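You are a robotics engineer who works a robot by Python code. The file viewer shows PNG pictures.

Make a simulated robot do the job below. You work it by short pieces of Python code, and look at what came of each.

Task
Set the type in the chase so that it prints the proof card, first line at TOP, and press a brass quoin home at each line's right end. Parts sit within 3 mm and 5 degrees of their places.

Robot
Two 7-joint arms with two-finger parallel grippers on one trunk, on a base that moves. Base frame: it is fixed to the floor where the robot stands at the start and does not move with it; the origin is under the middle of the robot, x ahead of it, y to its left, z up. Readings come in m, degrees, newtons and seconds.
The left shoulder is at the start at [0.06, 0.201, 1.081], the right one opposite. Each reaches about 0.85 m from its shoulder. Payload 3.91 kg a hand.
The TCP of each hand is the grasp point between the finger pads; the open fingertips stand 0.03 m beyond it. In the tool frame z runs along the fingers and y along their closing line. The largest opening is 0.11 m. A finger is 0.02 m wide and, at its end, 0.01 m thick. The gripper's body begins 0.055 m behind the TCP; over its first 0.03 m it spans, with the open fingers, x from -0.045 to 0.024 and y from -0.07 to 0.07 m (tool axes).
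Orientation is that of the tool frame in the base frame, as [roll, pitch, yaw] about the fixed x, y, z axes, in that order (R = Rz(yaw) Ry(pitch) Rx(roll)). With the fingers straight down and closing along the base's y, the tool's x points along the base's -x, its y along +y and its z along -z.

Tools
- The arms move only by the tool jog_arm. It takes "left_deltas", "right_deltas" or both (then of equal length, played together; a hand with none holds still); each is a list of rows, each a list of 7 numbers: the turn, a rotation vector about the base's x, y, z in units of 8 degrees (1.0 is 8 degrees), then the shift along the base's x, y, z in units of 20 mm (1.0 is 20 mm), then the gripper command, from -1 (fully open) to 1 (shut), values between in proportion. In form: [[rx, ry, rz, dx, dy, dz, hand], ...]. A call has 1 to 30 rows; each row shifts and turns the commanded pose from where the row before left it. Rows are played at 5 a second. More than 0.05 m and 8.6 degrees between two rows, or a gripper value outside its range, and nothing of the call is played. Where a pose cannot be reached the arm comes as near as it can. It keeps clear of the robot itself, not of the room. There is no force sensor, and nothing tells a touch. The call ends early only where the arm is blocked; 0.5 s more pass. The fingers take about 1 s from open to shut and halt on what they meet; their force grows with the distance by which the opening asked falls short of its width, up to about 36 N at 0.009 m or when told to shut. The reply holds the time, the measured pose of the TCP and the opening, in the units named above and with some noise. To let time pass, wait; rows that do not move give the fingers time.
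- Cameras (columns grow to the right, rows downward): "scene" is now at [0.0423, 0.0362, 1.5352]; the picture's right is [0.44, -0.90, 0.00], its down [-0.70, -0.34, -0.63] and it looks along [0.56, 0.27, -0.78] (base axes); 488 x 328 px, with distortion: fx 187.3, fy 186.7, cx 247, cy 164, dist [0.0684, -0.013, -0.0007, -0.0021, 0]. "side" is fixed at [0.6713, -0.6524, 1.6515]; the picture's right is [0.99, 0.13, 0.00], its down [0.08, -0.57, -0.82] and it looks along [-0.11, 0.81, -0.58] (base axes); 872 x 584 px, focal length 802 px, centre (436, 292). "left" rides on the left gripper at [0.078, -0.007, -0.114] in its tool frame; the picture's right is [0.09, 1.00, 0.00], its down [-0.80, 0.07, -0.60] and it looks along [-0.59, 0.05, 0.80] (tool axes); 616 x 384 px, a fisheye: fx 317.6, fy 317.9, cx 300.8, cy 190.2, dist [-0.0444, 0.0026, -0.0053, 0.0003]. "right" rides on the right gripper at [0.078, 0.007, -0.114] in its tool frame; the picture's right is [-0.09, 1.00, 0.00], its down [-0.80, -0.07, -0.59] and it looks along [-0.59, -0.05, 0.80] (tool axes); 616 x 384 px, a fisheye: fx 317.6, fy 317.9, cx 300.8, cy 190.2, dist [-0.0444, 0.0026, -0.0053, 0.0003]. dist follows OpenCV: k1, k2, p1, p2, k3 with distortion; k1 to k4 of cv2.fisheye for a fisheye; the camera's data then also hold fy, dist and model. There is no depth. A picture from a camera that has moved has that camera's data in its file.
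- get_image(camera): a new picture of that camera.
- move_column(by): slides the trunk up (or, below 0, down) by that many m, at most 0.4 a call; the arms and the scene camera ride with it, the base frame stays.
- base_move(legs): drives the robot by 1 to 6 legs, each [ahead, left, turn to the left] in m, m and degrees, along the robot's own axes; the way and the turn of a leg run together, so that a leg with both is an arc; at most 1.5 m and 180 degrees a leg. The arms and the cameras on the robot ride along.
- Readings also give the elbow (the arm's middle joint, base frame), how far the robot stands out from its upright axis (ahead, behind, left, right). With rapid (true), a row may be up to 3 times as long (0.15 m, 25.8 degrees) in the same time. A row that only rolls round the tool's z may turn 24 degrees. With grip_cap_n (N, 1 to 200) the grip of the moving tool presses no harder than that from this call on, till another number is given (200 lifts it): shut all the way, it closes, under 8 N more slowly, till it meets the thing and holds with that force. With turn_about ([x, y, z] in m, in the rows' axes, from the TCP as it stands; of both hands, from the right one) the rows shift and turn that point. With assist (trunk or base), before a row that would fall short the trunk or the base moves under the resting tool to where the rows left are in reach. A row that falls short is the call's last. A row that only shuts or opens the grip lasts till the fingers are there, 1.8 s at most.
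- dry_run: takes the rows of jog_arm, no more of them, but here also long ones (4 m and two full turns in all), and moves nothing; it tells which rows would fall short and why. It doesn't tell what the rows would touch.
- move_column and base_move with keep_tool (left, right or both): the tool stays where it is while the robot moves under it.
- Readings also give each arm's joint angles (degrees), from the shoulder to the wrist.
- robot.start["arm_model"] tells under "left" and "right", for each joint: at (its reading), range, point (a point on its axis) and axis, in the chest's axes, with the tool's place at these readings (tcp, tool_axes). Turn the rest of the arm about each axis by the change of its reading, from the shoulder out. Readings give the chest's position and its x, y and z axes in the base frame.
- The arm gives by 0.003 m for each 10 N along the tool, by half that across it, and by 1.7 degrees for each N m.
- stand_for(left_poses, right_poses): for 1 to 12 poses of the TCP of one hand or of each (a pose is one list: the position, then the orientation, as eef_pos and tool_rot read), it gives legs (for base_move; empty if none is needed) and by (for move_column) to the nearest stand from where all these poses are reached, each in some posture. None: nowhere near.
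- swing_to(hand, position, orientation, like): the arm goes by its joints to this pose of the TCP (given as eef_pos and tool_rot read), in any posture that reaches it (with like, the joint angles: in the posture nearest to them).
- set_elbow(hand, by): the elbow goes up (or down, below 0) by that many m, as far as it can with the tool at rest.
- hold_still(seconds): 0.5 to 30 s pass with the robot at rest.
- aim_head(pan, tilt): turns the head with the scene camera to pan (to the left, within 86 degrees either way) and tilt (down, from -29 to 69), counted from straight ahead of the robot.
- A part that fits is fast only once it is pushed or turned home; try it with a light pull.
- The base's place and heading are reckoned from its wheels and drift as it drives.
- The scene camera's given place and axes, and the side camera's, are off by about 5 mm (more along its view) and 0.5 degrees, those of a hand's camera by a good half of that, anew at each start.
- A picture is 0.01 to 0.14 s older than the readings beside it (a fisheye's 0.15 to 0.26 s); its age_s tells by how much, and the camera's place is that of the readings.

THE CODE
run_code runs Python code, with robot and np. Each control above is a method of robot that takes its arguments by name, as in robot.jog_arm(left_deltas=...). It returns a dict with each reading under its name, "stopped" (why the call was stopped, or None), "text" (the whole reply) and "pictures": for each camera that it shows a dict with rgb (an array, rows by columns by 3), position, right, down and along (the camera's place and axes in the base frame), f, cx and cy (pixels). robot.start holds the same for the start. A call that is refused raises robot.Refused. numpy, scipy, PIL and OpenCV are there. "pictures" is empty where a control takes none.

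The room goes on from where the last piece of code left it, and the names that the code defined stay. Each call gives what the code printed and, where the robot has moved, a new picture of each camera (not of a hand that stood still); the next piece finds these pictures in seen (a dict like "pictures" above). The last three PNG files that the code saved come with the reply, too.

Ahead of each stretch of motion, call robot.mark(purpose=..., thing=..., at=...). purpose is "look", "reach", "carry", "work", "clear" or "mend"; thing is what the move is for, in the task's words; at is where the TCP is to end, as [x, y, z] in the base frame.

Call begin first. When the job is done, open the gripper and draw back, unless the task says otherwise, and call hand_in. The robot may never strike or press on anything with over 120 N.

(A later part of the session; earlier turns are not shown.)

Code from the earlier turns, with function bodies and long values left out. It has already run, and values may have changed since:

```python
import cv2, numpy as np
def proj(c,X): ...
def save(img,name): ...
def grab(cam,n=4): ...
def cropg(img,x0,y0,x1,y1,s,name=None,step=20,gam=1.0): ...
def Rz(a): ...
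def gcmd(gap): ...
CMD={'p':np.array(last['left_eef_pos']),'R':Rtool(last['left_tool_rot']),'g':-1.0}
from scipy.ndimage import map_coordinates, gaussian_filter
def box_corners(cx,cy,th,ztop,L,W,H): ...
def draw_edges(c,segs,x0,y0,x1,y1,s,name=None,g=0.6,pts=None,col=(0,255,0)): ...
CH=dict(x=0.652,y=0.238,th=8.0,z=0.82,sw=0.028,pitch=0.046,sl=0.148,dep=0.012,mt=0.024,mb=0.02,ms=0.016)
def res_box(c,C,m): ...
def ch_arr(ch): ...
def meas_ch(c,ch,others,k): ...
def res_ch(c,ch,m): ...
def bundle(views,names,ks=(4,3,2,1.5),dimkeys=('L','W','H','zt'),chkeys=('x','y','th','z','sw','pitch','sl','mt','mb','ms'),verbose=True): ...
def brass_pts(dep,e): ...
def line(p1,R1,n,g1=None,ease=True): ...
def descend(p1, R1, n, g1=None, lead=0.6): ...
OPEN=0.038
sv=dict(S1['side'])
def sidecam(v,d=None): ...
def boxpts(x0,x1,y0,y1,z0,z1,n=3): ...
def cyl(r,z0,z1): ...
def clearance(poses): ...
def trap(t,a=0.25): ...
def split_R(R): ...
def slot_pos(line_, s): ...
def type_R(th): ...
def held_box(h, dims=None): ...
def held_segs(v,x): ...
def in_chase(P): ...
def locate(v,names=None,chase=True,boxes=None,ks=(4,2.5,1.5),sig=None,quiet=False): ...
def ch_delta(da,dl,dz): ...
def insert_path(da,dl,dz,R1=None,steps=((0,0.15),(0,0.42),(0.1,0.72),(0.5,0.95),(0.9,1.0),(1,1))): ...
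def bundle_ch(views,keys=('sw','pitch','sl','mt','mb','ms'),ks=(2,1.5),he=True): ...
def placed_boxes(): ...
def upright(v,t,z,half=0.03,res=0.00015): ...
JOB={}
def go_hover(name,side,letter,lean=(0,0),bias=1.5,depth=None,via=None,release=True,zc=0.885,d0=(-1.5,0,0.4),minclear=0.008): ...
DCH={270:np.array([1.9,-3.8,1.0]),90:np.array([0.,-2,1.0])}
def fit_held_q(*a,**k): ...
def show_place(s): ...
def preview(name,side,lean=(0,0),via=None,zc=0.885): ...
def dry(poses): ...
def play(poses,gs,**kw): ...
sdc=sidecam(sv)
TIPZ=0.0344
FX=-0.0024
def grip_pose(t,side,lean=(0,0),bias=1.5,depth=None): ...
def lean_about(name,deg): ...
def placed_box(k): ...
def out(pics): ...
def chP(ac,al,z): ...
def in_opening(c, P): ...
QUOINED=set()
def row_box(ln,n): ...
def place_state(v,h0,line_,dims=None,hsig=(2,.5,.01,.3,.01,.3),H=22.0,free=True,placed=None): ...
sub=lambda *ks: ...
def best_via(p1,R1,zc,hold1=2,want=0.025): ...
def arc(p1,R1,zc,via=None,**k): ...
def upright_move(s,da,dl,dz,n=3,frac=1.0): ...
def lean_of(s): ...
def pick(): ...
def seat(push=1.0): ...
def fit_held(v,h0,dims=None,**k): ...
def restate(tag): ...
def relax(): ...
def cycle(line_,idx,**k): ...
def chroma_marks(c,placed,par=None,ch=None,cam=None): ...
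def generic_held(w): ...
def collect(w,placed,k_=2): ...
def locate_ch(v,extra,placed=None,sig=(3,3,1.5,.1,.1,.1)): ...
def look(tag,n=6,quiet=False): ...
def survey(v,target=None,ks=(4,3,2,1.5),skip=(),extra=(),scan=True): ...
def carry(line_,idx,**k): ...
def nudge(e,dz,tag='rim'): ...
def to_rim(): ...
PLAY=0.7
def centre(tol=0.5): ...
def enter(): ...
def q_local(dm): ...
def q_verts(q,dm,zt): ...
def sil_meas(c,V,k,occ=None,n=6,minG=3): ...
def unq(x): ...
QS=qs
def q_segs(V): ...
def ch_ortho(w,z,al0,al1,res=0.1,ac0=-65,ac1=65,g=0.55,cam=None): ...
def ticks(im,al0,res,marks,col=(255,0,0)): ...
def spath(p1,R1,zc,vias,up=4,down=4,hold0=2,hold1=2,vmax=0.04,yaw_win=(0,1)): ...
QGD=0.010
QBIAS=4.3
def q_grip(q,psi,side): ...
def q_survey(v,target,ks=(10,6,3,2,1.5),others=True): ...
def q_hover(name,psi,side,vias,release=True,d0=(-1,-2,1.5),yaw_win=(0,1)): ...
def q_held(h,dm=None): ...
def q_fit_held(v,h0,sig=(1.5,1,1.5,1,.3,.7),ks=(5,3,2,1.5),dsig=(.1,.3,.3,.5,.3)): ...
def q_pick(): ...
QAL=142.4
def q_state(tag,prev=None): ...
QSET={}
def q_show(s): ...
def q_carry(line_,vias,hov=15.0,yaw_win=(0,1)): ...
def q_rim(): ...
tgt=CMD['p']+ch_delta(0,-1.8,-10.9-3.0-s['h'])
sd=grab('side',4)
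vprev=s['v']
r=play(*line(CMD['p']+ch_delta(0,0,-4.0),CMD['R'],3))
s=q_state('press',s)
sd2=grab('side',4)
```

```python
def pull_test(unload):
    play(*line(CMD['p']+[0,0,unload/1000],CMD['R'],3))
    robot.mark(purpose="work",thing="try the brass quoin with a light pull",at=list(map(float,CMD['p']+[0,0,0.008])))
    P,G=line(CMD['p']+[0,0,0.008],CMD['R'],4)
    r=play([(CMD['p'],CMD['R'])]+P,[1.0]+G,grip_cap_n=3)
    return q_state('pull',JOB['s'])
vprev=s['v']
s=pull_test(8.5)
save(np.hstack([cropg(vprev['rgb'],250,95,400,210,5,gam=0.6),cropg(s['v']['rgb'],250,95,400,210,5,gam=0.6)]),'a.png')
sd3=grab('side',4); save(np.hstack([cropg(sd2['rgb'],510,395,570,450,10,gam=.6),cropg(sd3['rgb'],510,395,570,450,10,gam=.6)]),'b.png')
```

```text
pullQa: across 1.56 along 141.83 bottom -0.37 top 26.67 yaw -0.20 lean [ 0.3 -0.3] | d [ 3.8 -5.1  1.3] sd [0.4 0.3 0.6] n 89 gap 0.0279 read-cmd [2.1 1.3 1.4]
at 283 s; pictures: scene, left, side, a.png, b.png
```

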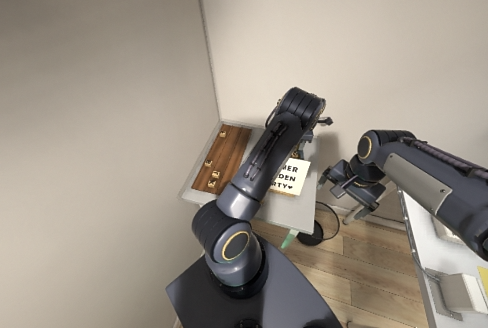

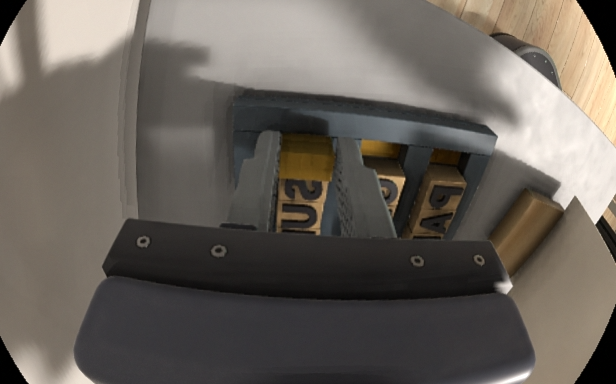

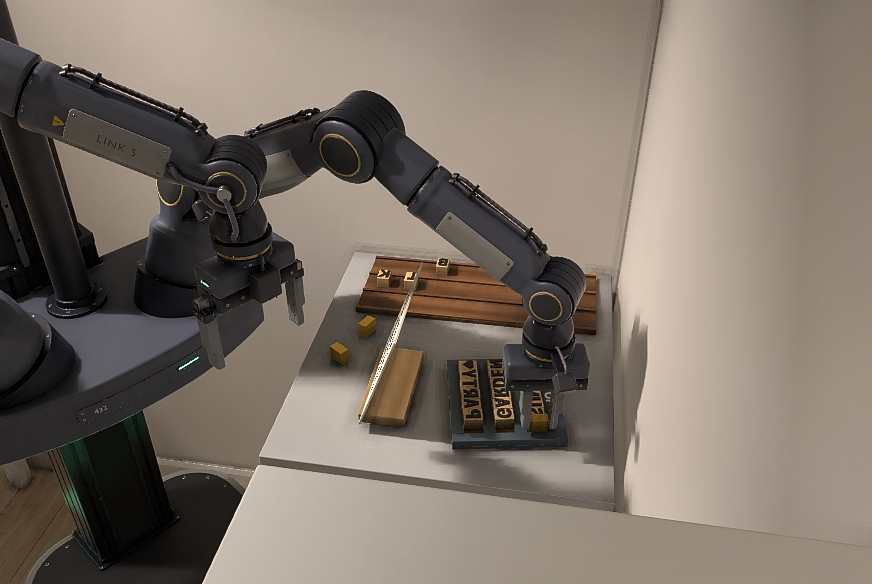

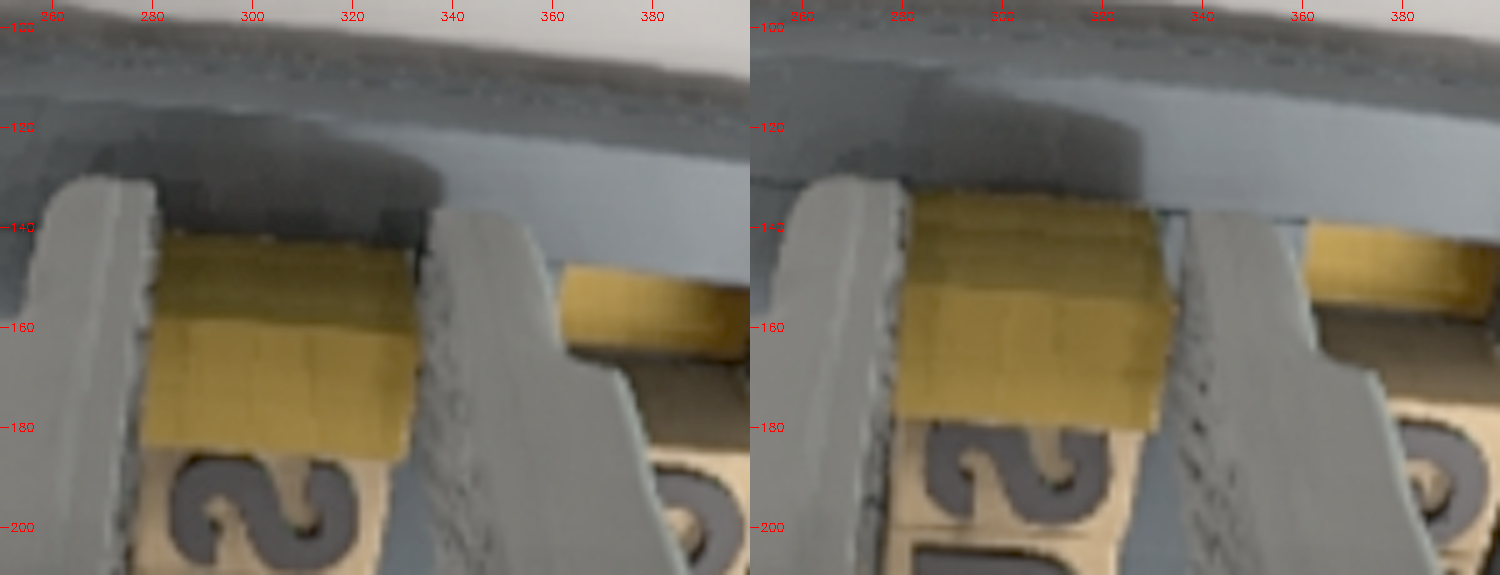

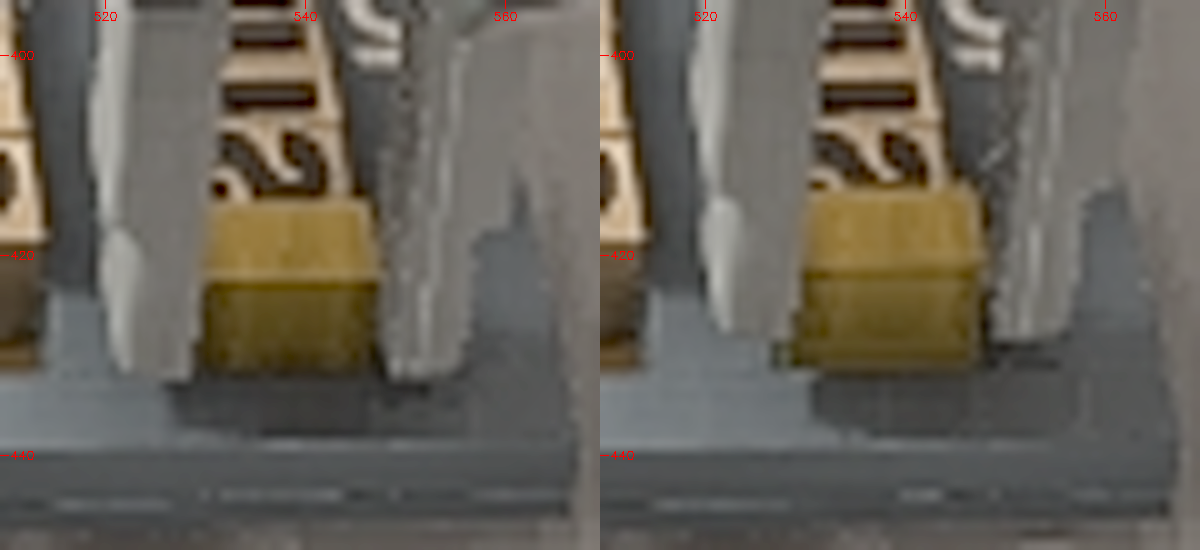

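```python
def q_top_side(img,line_,al=QAL):
    # row of the edge between the quoin's top and its right face in the side picture, as a height over the rim
    zs=np.arange(10,28,0.1); c=sidecam(sv); L=img.astype(np.float32)[...,:2].mean(2); pr=[];pb=[]
    for z in zs:
        ac=(1-line_)*CH['pitch']*1000+np.linspace(-5,8,9)
        uv=proj(c,chP(ac,np.full(9,al+7.7),np.full(9,z))); pr.append(map_coordinates(L,uv.T[::-1],order=3).mean())
    g=np.gradient(gaussian_filter(np.array(pr),3)); return round(float(zs[g.argmax()]),1)
print('side heights: pressed',q_top_side(sd['rgb'],0),q_top_side(sd2['rgb'],0),'pulled',q_top_side(sd3['rgb'],0))
robot.mark(purpose="clear",thing="brass quoin",at=list(map(float,CMD['p'])))
r=play([(CMD['p'],CMD['R'])],[gcmd(OPEN)],grip_cap_n=200)
sd4=grab('side',6); print('released',q_top_side(sd4['rgb'],0))
vprev=s['v']; v=look('relQa',quiet=True)
save(np.hstack([cropg(vprev['rgb'],250,95,400,210,5,gam=0.6),cropg(v['rgb'],250,95,400,210,5,gam=0.6)]),'a.png')
save(np.hstack([cropg(x_['rgb'],515,400,565,445,10,gam=.6) for x_ in (sd2,sd3,sd4)]),'b.png')
```

```text
side heights: pressed 17.4 17.4 pulled 19.8
released 17.3
at 284 s; pictures: scene, left, side, a.png, b.png
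```

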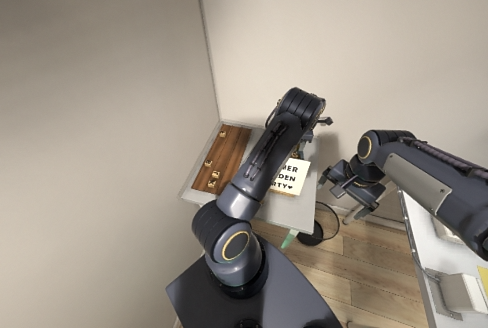

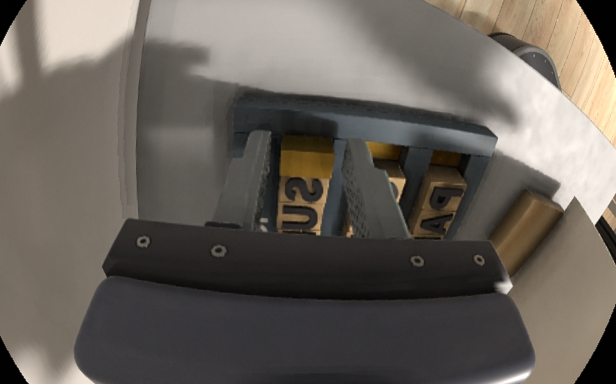

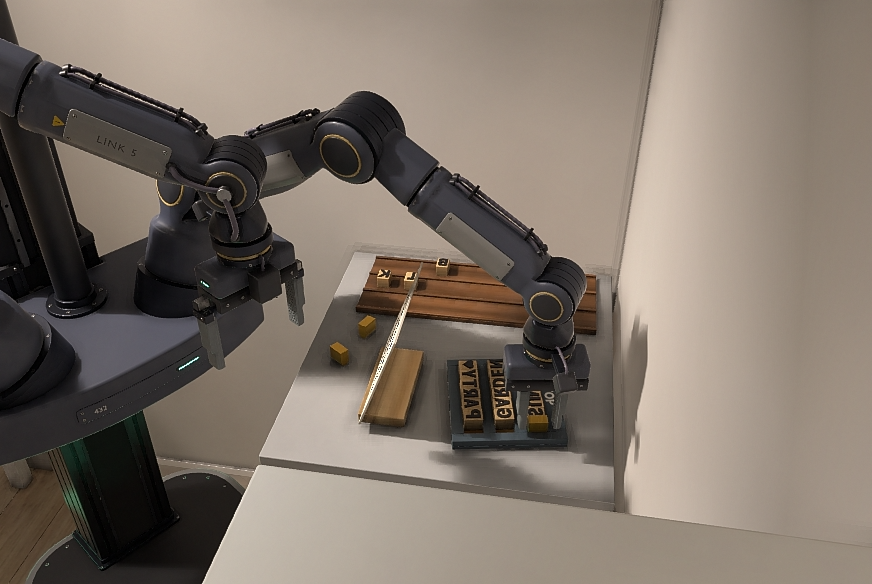

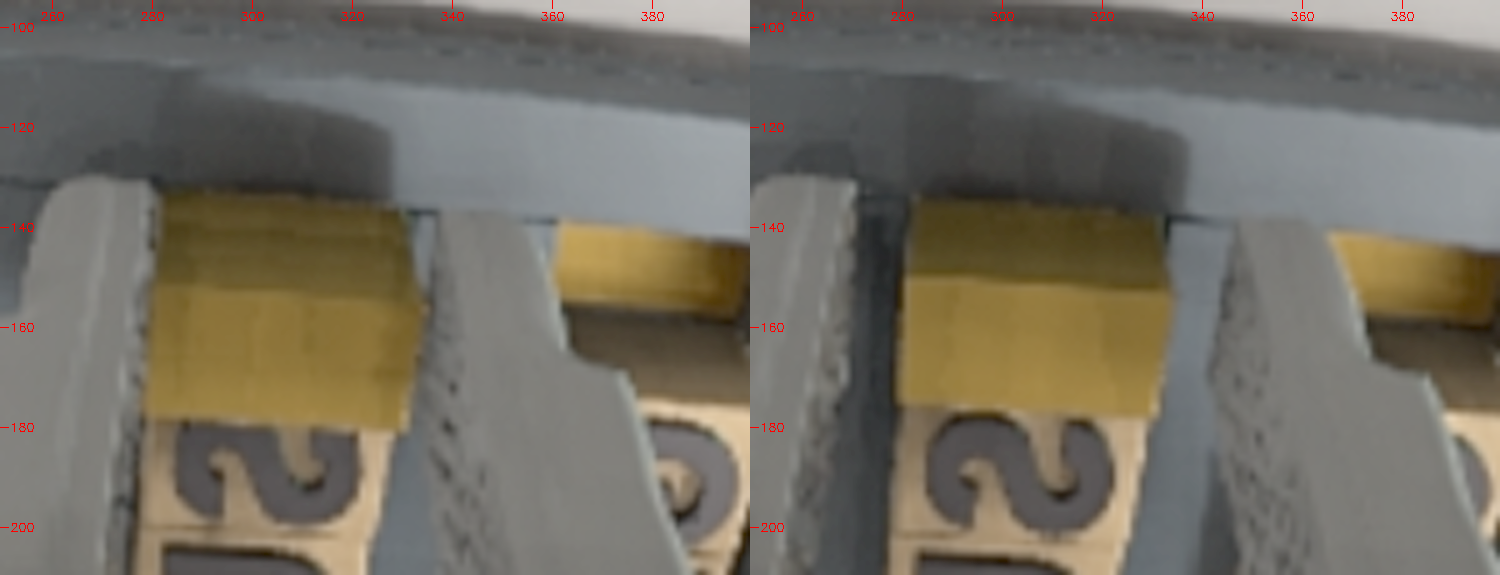

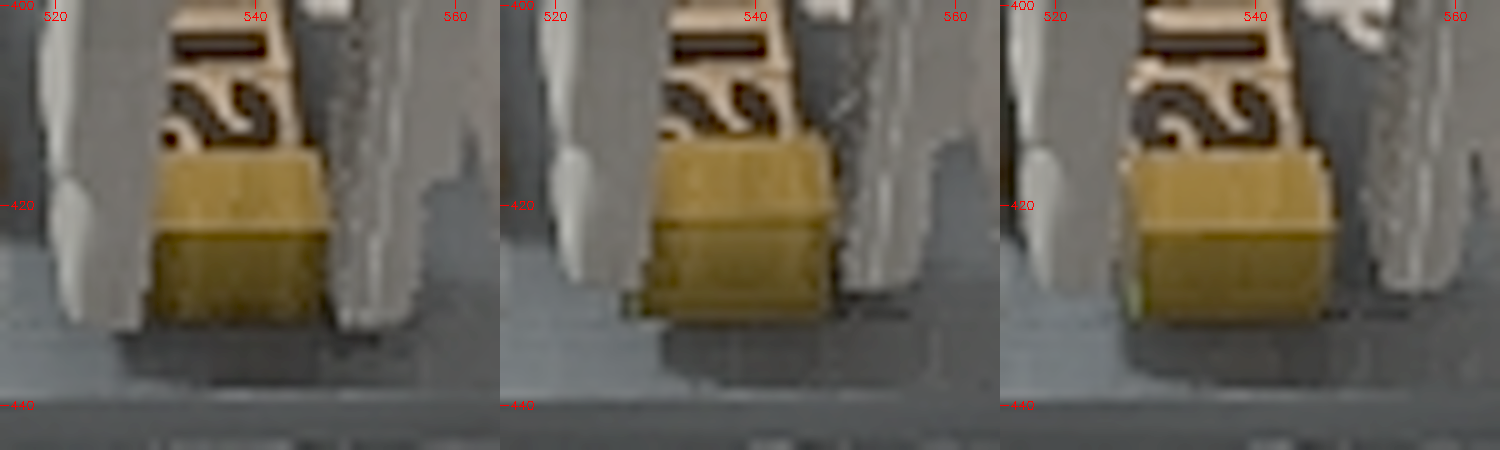

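```python
import inspect
sd_=grab('side',6); lf=grab('left',4)
print(q_top_side(sd_['rgb'],0))
from PIL import Image
Image.fromarray(sd_['rgb']).save('s_full.png')
Image.fromarray(lf['rgb']).resize((1232,768),Image.LANCZOS).save('l_full.png')
uv=proj(sidecam(sv),np.array([slot_pos(0,0.1424)]))[0]; print(uv)
x0,y0=int(uv[0])-90,int(uv[1])-80
Image.fromarray(sd_['rgb'][y0:y0+130,x0:x0+180]).resize((1260,910),Image.LANCZOS).save('s_crop.png')
```

```text
17.3
[536.1284 427.3492]
at 284 s; pictures: s_full.png, l_full.png, s_crop.png
```

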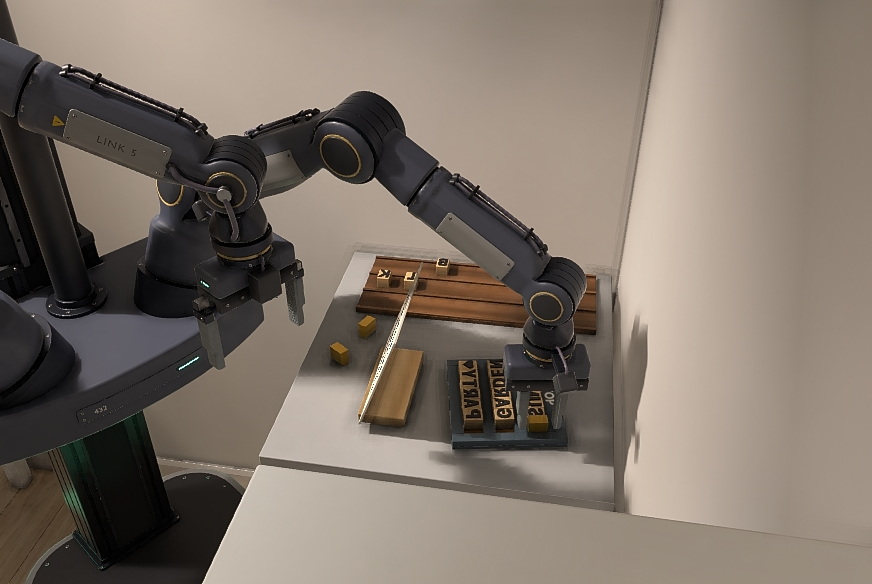

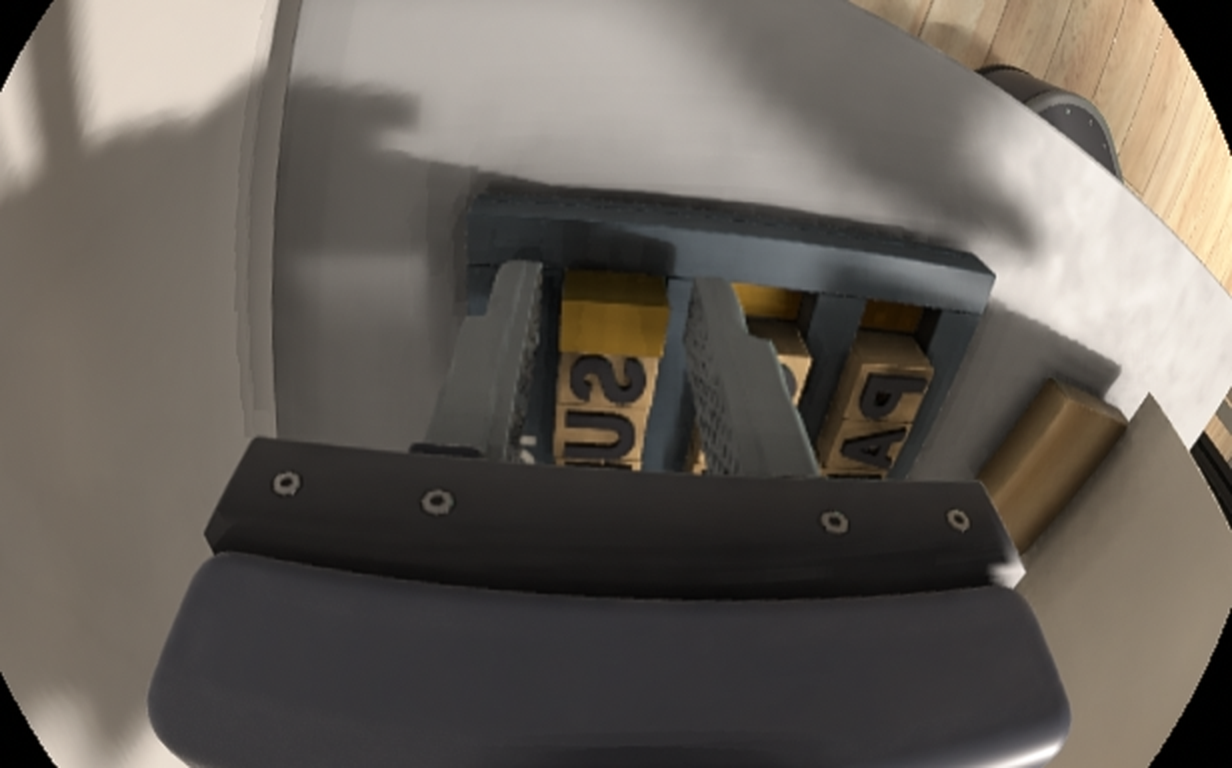

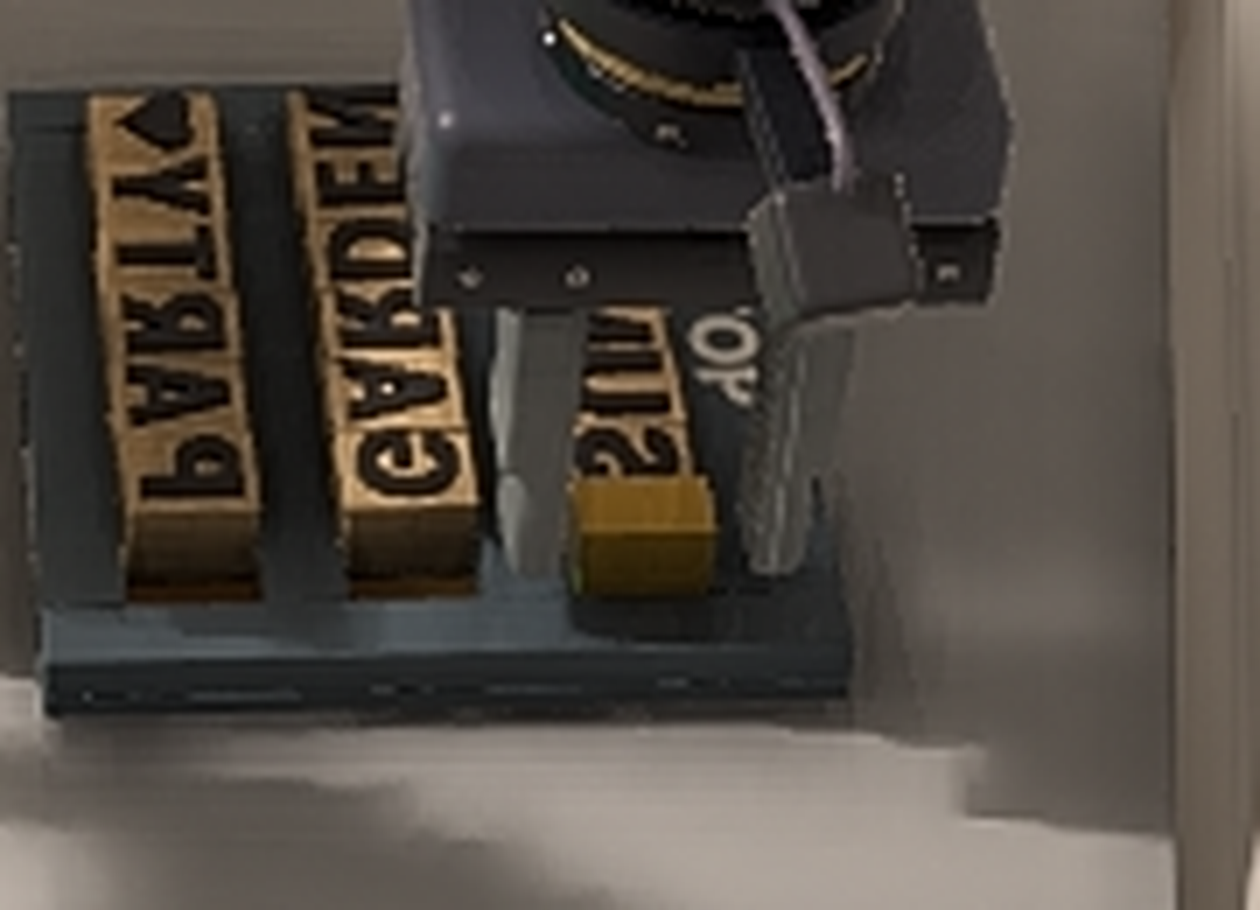

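```python
v=JOB['s']['v']
tip=v['p']+v['R']@np.array([FX,0,TIPZ]); q=in_chase(tip[None])[0]-[CH['pitch']*1000,0,0]; print('tip in the line',q.round(1))
p0=CMD['p'].copy()
up=p0+ch_delta(-0.6*q[0],QAL-q[1],17.4+4.5-q[2])
dn=up-[0,0,(4.5+12.0)/1000]
robot.mark(purpose="work",thing="press the brass quoin of line 1 home",at=list(map(float,dn+[0,0,0.012])))
r=play([(up,CMD['R']),(up,CMD['R'])],[gcmd(OPEN),1.0]); print(r['stopped'])
v1=look('overQa2',quiet=True); print('gap',v1['gap'],((v1['read_p']-v1['cmd_p'])*1000).round(1))
assert v1['gap']<0.005
r=play(*line(dn,CMD['R'],5)); print(r['stopped'])
v2=look('pressQa2',quiet=True); print('gap',v2['gap'],((v2['read_p']-v2['cmd_p'])*1000).round(1), v2['read_p'])
sd_=grab('side',6)
Image.fromarray(sd_['rgb'][y0:y0+130,x0:x0+180]).resize((1260,910),Image.LANCZOS).save('s_crop.png')
print(q_top_side(sd_['rgb'],0))
```

```text
tip in the line [  1.5 148.4  14.7]
None
gap 0.0002 [1.1 0.9 0.2]
None
gap 0.0002 [ 1.4  1.2 13.4] [0.7103 0.181  0.865 ]
17.2
at 286 s; pictures: scene, left, side, s_crop.png
```

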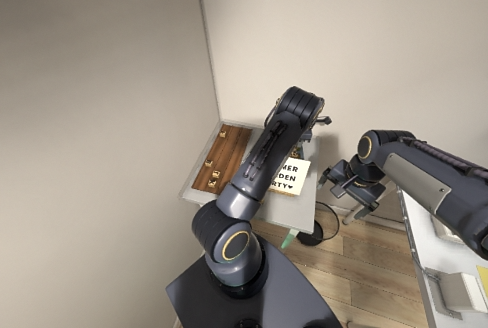

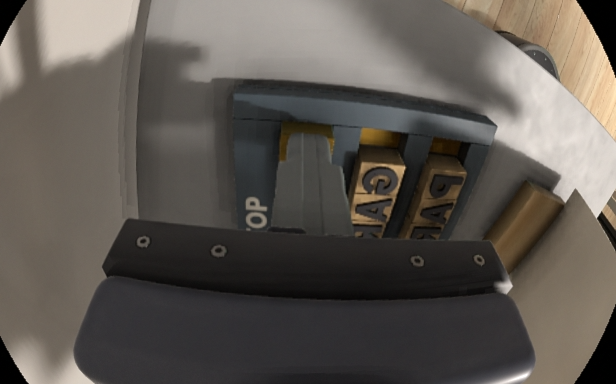

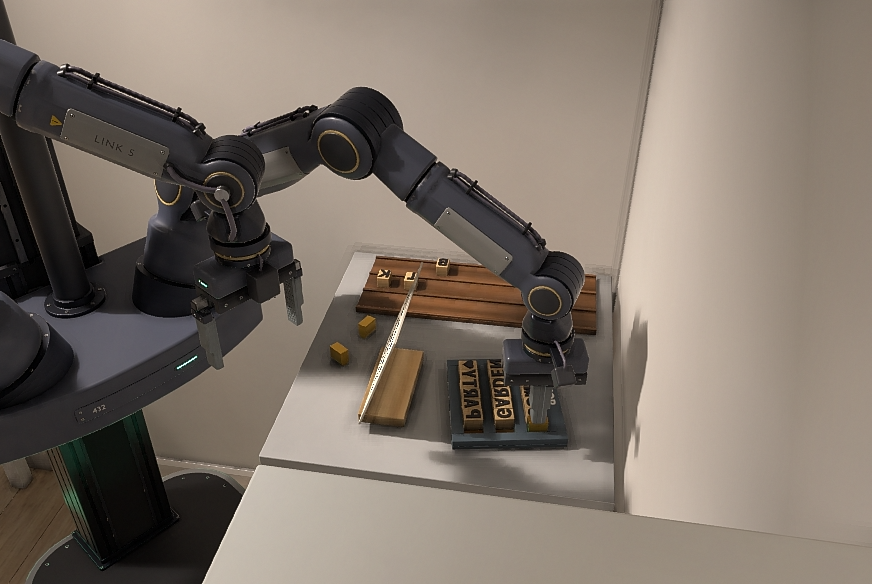

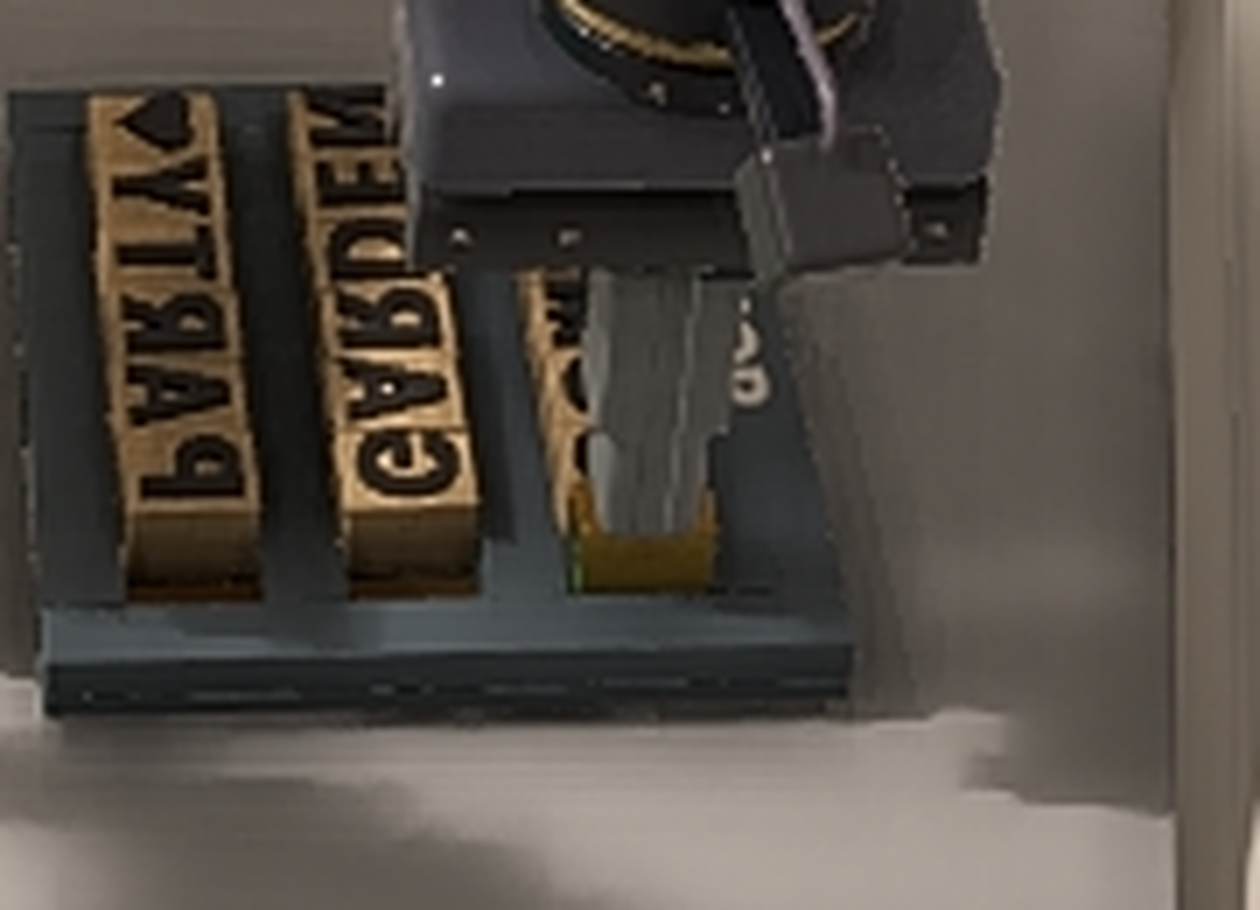

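```python
print(QGD,QBIAS,FX,TIPZ,PLAY,DCH)
g0=CMD['g']
p,R=q_grip(QS['Qc'],QS['Qc'][2]+270,270)
for yw in [(0,1),(0,0.7),(0.3,1)]:
    path=spath(p+[0,0,0.025]-np.array([1.9,-2.3,4.2])/1000,R,0.90,[(0.635,0.37),(0.52,0.445),(0.42,0.40)],hold1=1,yaw_win=yw)
    print(yw,len(path[0]),clearance(path[0]+[(p,R)]))
```

```text
0.01 4.3 -0.0024 0.0344 0.7 {270: array([ 2.2903, -4.1682,  3.4182]), 90: array([ 1.017 ,  1.5784, -0.5173])}
(0, 1) 21 {'wallL': (0.148, 'wrist'), 'wallF': (0.071, 'housing'), 'card': (0.032, 'cam')}
(0, 0.7) 21 {'wallL': (0.148, 'wrist'), 'wallF': (0.071, 'housing'), 'card': (0.032, 'cam')}
(0.3, 1) 21 {'wallL': (0.149, 'wrist'), 'wallF': (0.071, 'housing'), 'card': (0.032, 'cam')}
at 286 s; pictures: none, as the robot has not moved
```

```python
c_=slot_pos(0,0.1425); QSET['Qa']=box_corners(c_[0],c_[1],CH['th'],CH['z']+0.0178,0.028,0.0155,0.028); QUOINED.add(0)
def q_hover(name,psi,side,vias,keep=0,d0=(-1,-2,1.5),yaw_win=(0,1),release=True):
    JOB.clear(); JOB.update(name=name,side=side,letter='quoin',psi=psi)
    p,R=q_grip(QS[name],psi,side); g0=CMD['g']
    P,G=spath(p+[0,0,0.025]-np.array(d0)/1000,R,0.90,vias,hold1=1,yaw_win=yaw_win)
    G=[g0 if i<keep else gcmd(OPEN) for i in range(len(P))]
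    cl=clearance(P+[(p,R)]); print(name,len(P),cl); assert min(x[0] for x in cl.values())>0.015
    if release:
        robot.mark(purpose="clear",thing="brass quoin set in the chase",at=list(map(float,CMD['p'])))
        play([(CMD['p'],CMD['R'])],[gcmd(OPEN)])
    robot.mark(purpose="reach",thing="brass quoin",at=list(map(float,p)))
    r=play(P,G); assert not r['stopped']
    v=look('hover'+name); v['d'][:3]=d0; JOB['th0']=QS[name][2]; JOB['pic']=q_survey(v,name); JOB['hv']=v
q_hover('Qc',QS['Qc'][2]+270,270,[(0.635,0.37),(0.52,0.445),(0.42,0.40)],keep=3,d0=(1.9,-2.3,4.2),release=False)
save(JOB['pic'],'hover.png')
sd_=grab('side',6); print('Qa top',q_top_side(sd_['rgb'],0))
Image.fromarray(sd_['rgb'][y0:y0+130,x0-30:x0+150]).resize((1260,910),Image.LANCZOS).save('s_crop.png')
```

```text
Qc 21 {'wallL': (0.148, 'wrist'), 'wallF': (0.071, 'housing'), 'card': (0.032, 'cam')}
hoverQc 164 cmd [0.3823 0.308  0.8709] read-cmd [0.7 1.6 0.8] rot err [ 0.28  0.07 -0.07] gap 0.038 q [-14  25 -34 142 -27  13  97] elb [0.33 0.36 1.38]
 quoin survey d [ 0.51 -2.42 -1.7   0.06 -0.28 -0.06] n {'Qb': 25, 'Qc': 50} med 0.21 [  0.3881   0.3108 -39.123 ]
Qa top 17.4
at 291 s; pictures: scene, left, side, hover.png, s_crop.png
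```

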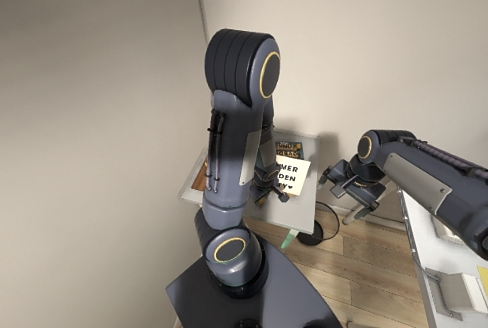

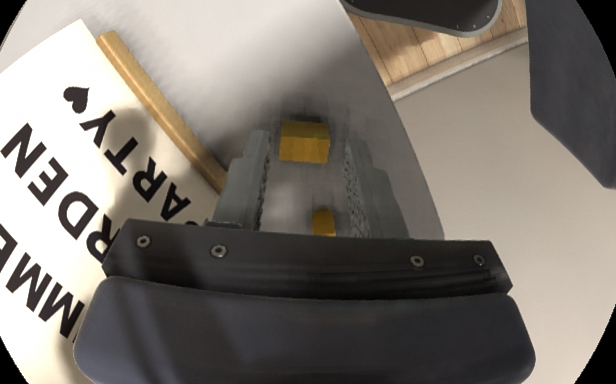

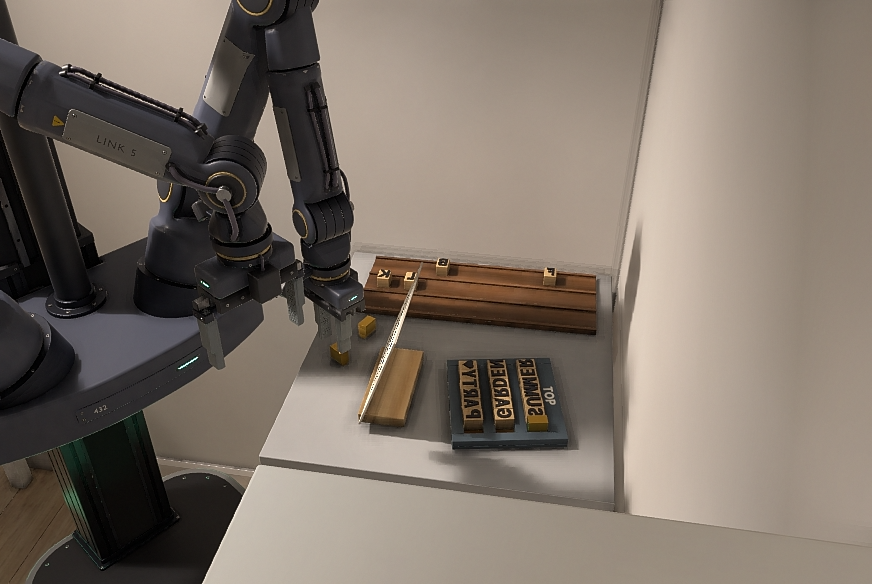

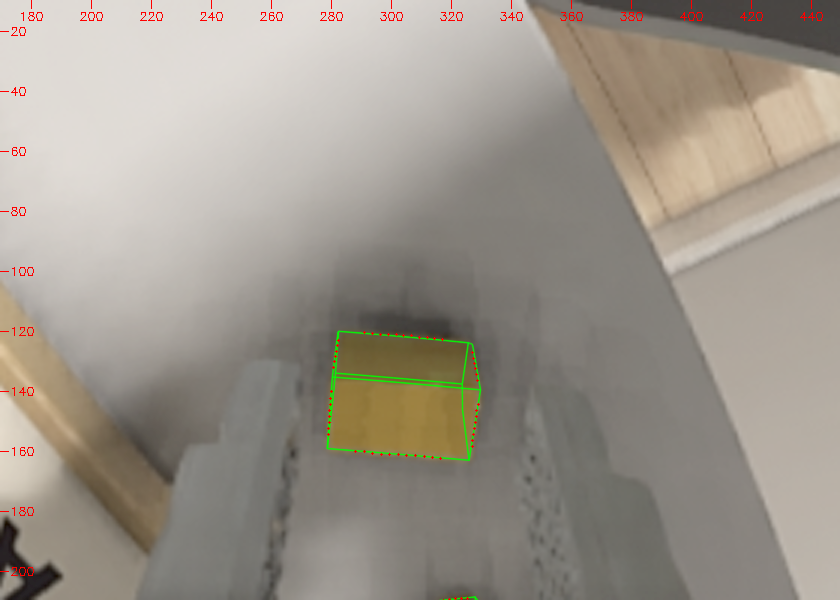

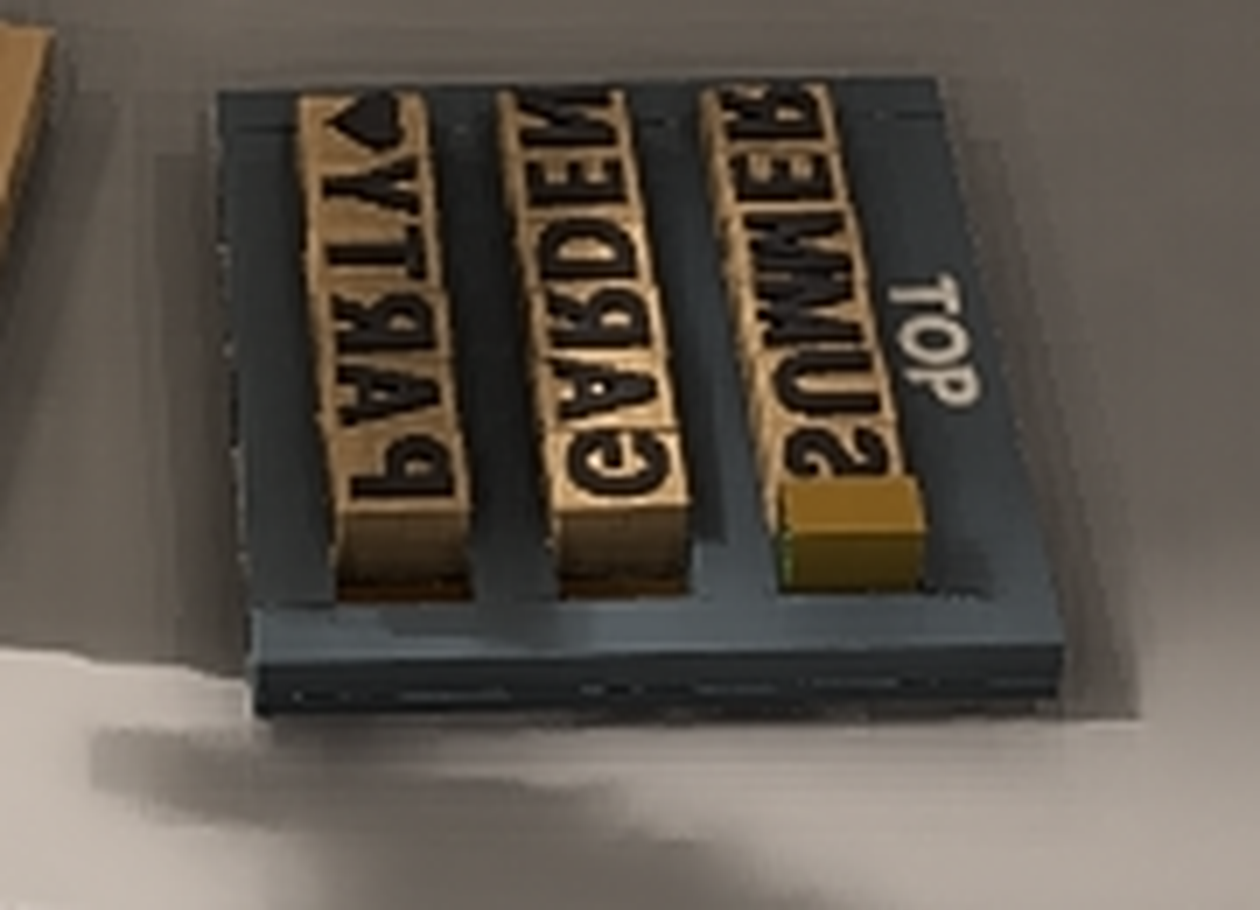

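```python
hv=JOB['hv']; JOB['pic']=q_survey(hv,'Qc')
im=q_pick(); print(JOB['x'].round(2)); save(im,'held.png')
```

```text
quoin survey d [ 0.68 -2.09 -2.28  0.06 -0.28 -0.08] n {'Qb': 25, 'Qc': 50} med 0.17 [  0.388    0.3108 -39.2273]
 gap 0.0274
 held quoin [-7.49  0.11 26.9   0.42  0.01 -0.16 27.27 15.42 27.    6.66  2.57] n 53 med 0.14
[-7.49  0.11 26.9   0.42  0.01 -0.16 27.27 15.42 27.    6.66  2.57]
at 293 s; pictures: scene, left, side, held.png
```

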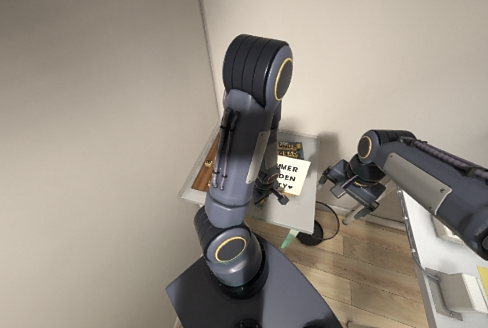

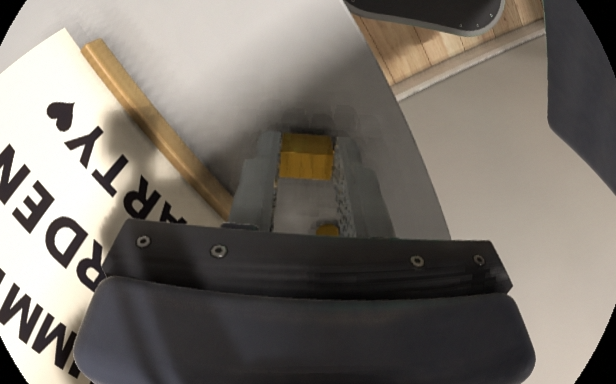

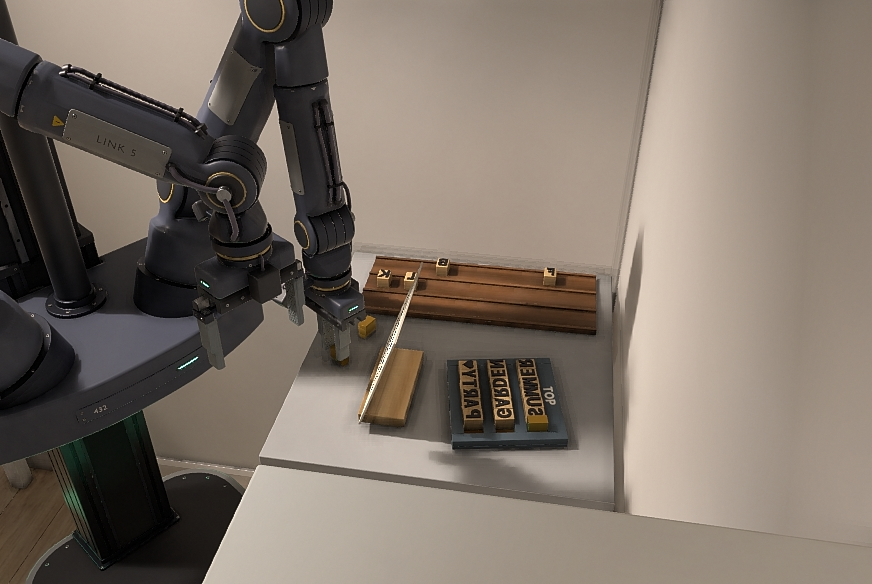

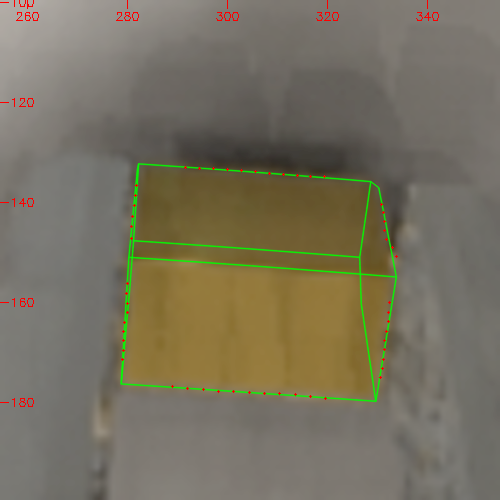

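```python
s=q_carry(1,[(0.42,0.40),(0.52,0.445),(0.635,0.37)])
save(q_show(s),'over.png')
sd_=grab('side',4)
Image.fromarray(sd_['rgb'][y0:y0+130,x0-30:x0+150]).resize((1260,910),Image.LANCZOS).save('s_crop.png')
```

```text
carry rows 22 {'wallL': (0.147, 'wrist'), 'wallF': (0.114, 'housing'), 'card': (0.037, 'cam')}
 overQc: across 1.95 along 143.39 bottom 12.17 top 39.17 yaw 0.05 lean [-0.2 -0.4] | d [ 4.3 -3.7  0.5] sd [0.2 0.2 0.4] n 81 gap 0.0273 read-cmd [1.9 3.2 0.4]
at 298 s; pictures: scene, left, side, over.png, s_crop.png
```

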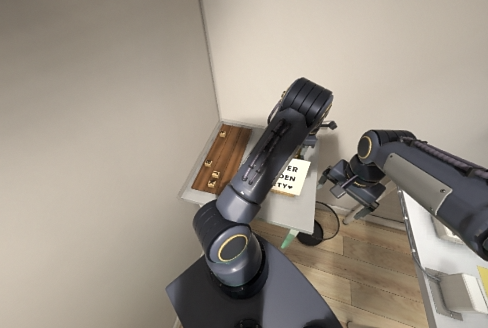

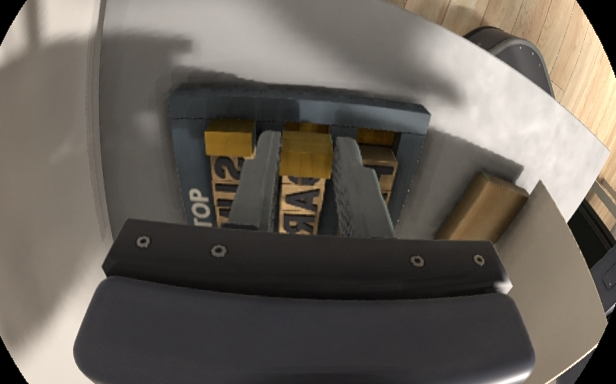

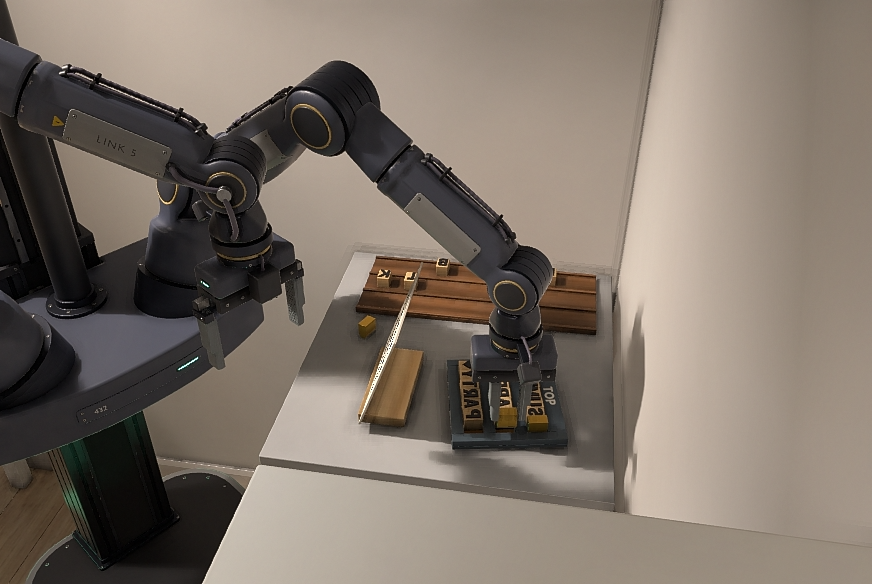

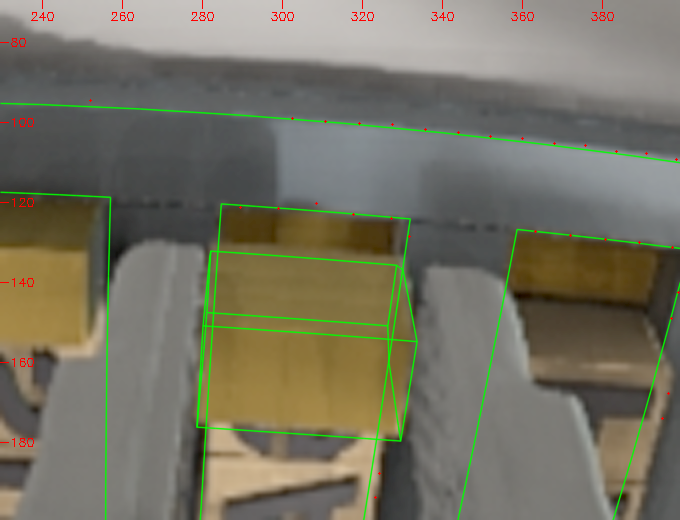

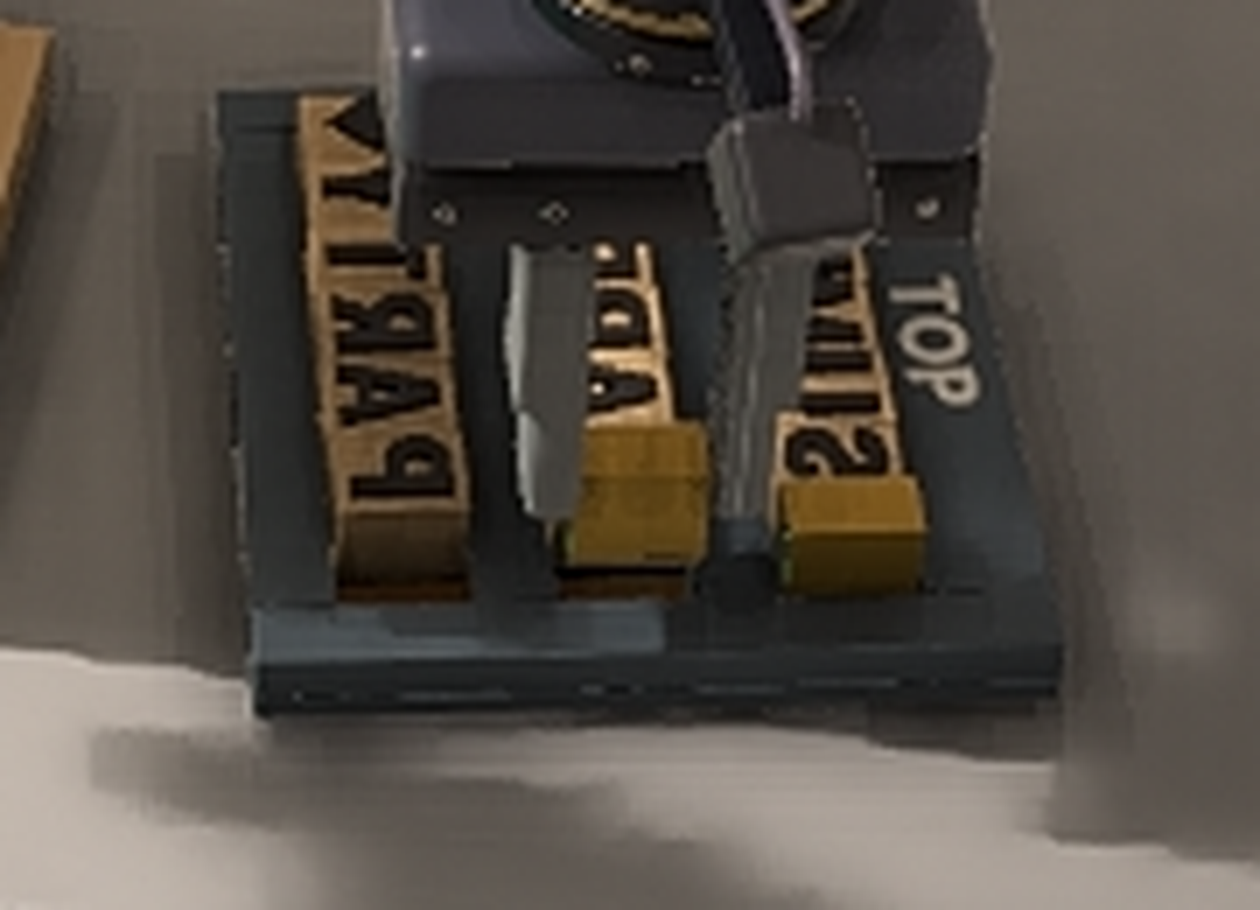

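```python
sc=sidecam(sv); sc2=dict(sc); sc2['rgb']=sd_['rgb']
def box_segs(B): return [(B[i],B[j]) for i,j in [(0,1),(1,2),(2,3),(3,0),(0,4),(1,5),(2,6),(3,7)]]
im=draw_edges(sc2,s['S']+box_segs(QSET['Qa']),485,395,560,445,14); save(im,'side_fit.png')
```

```text
at 298 s; pictures: side_fit.png
```

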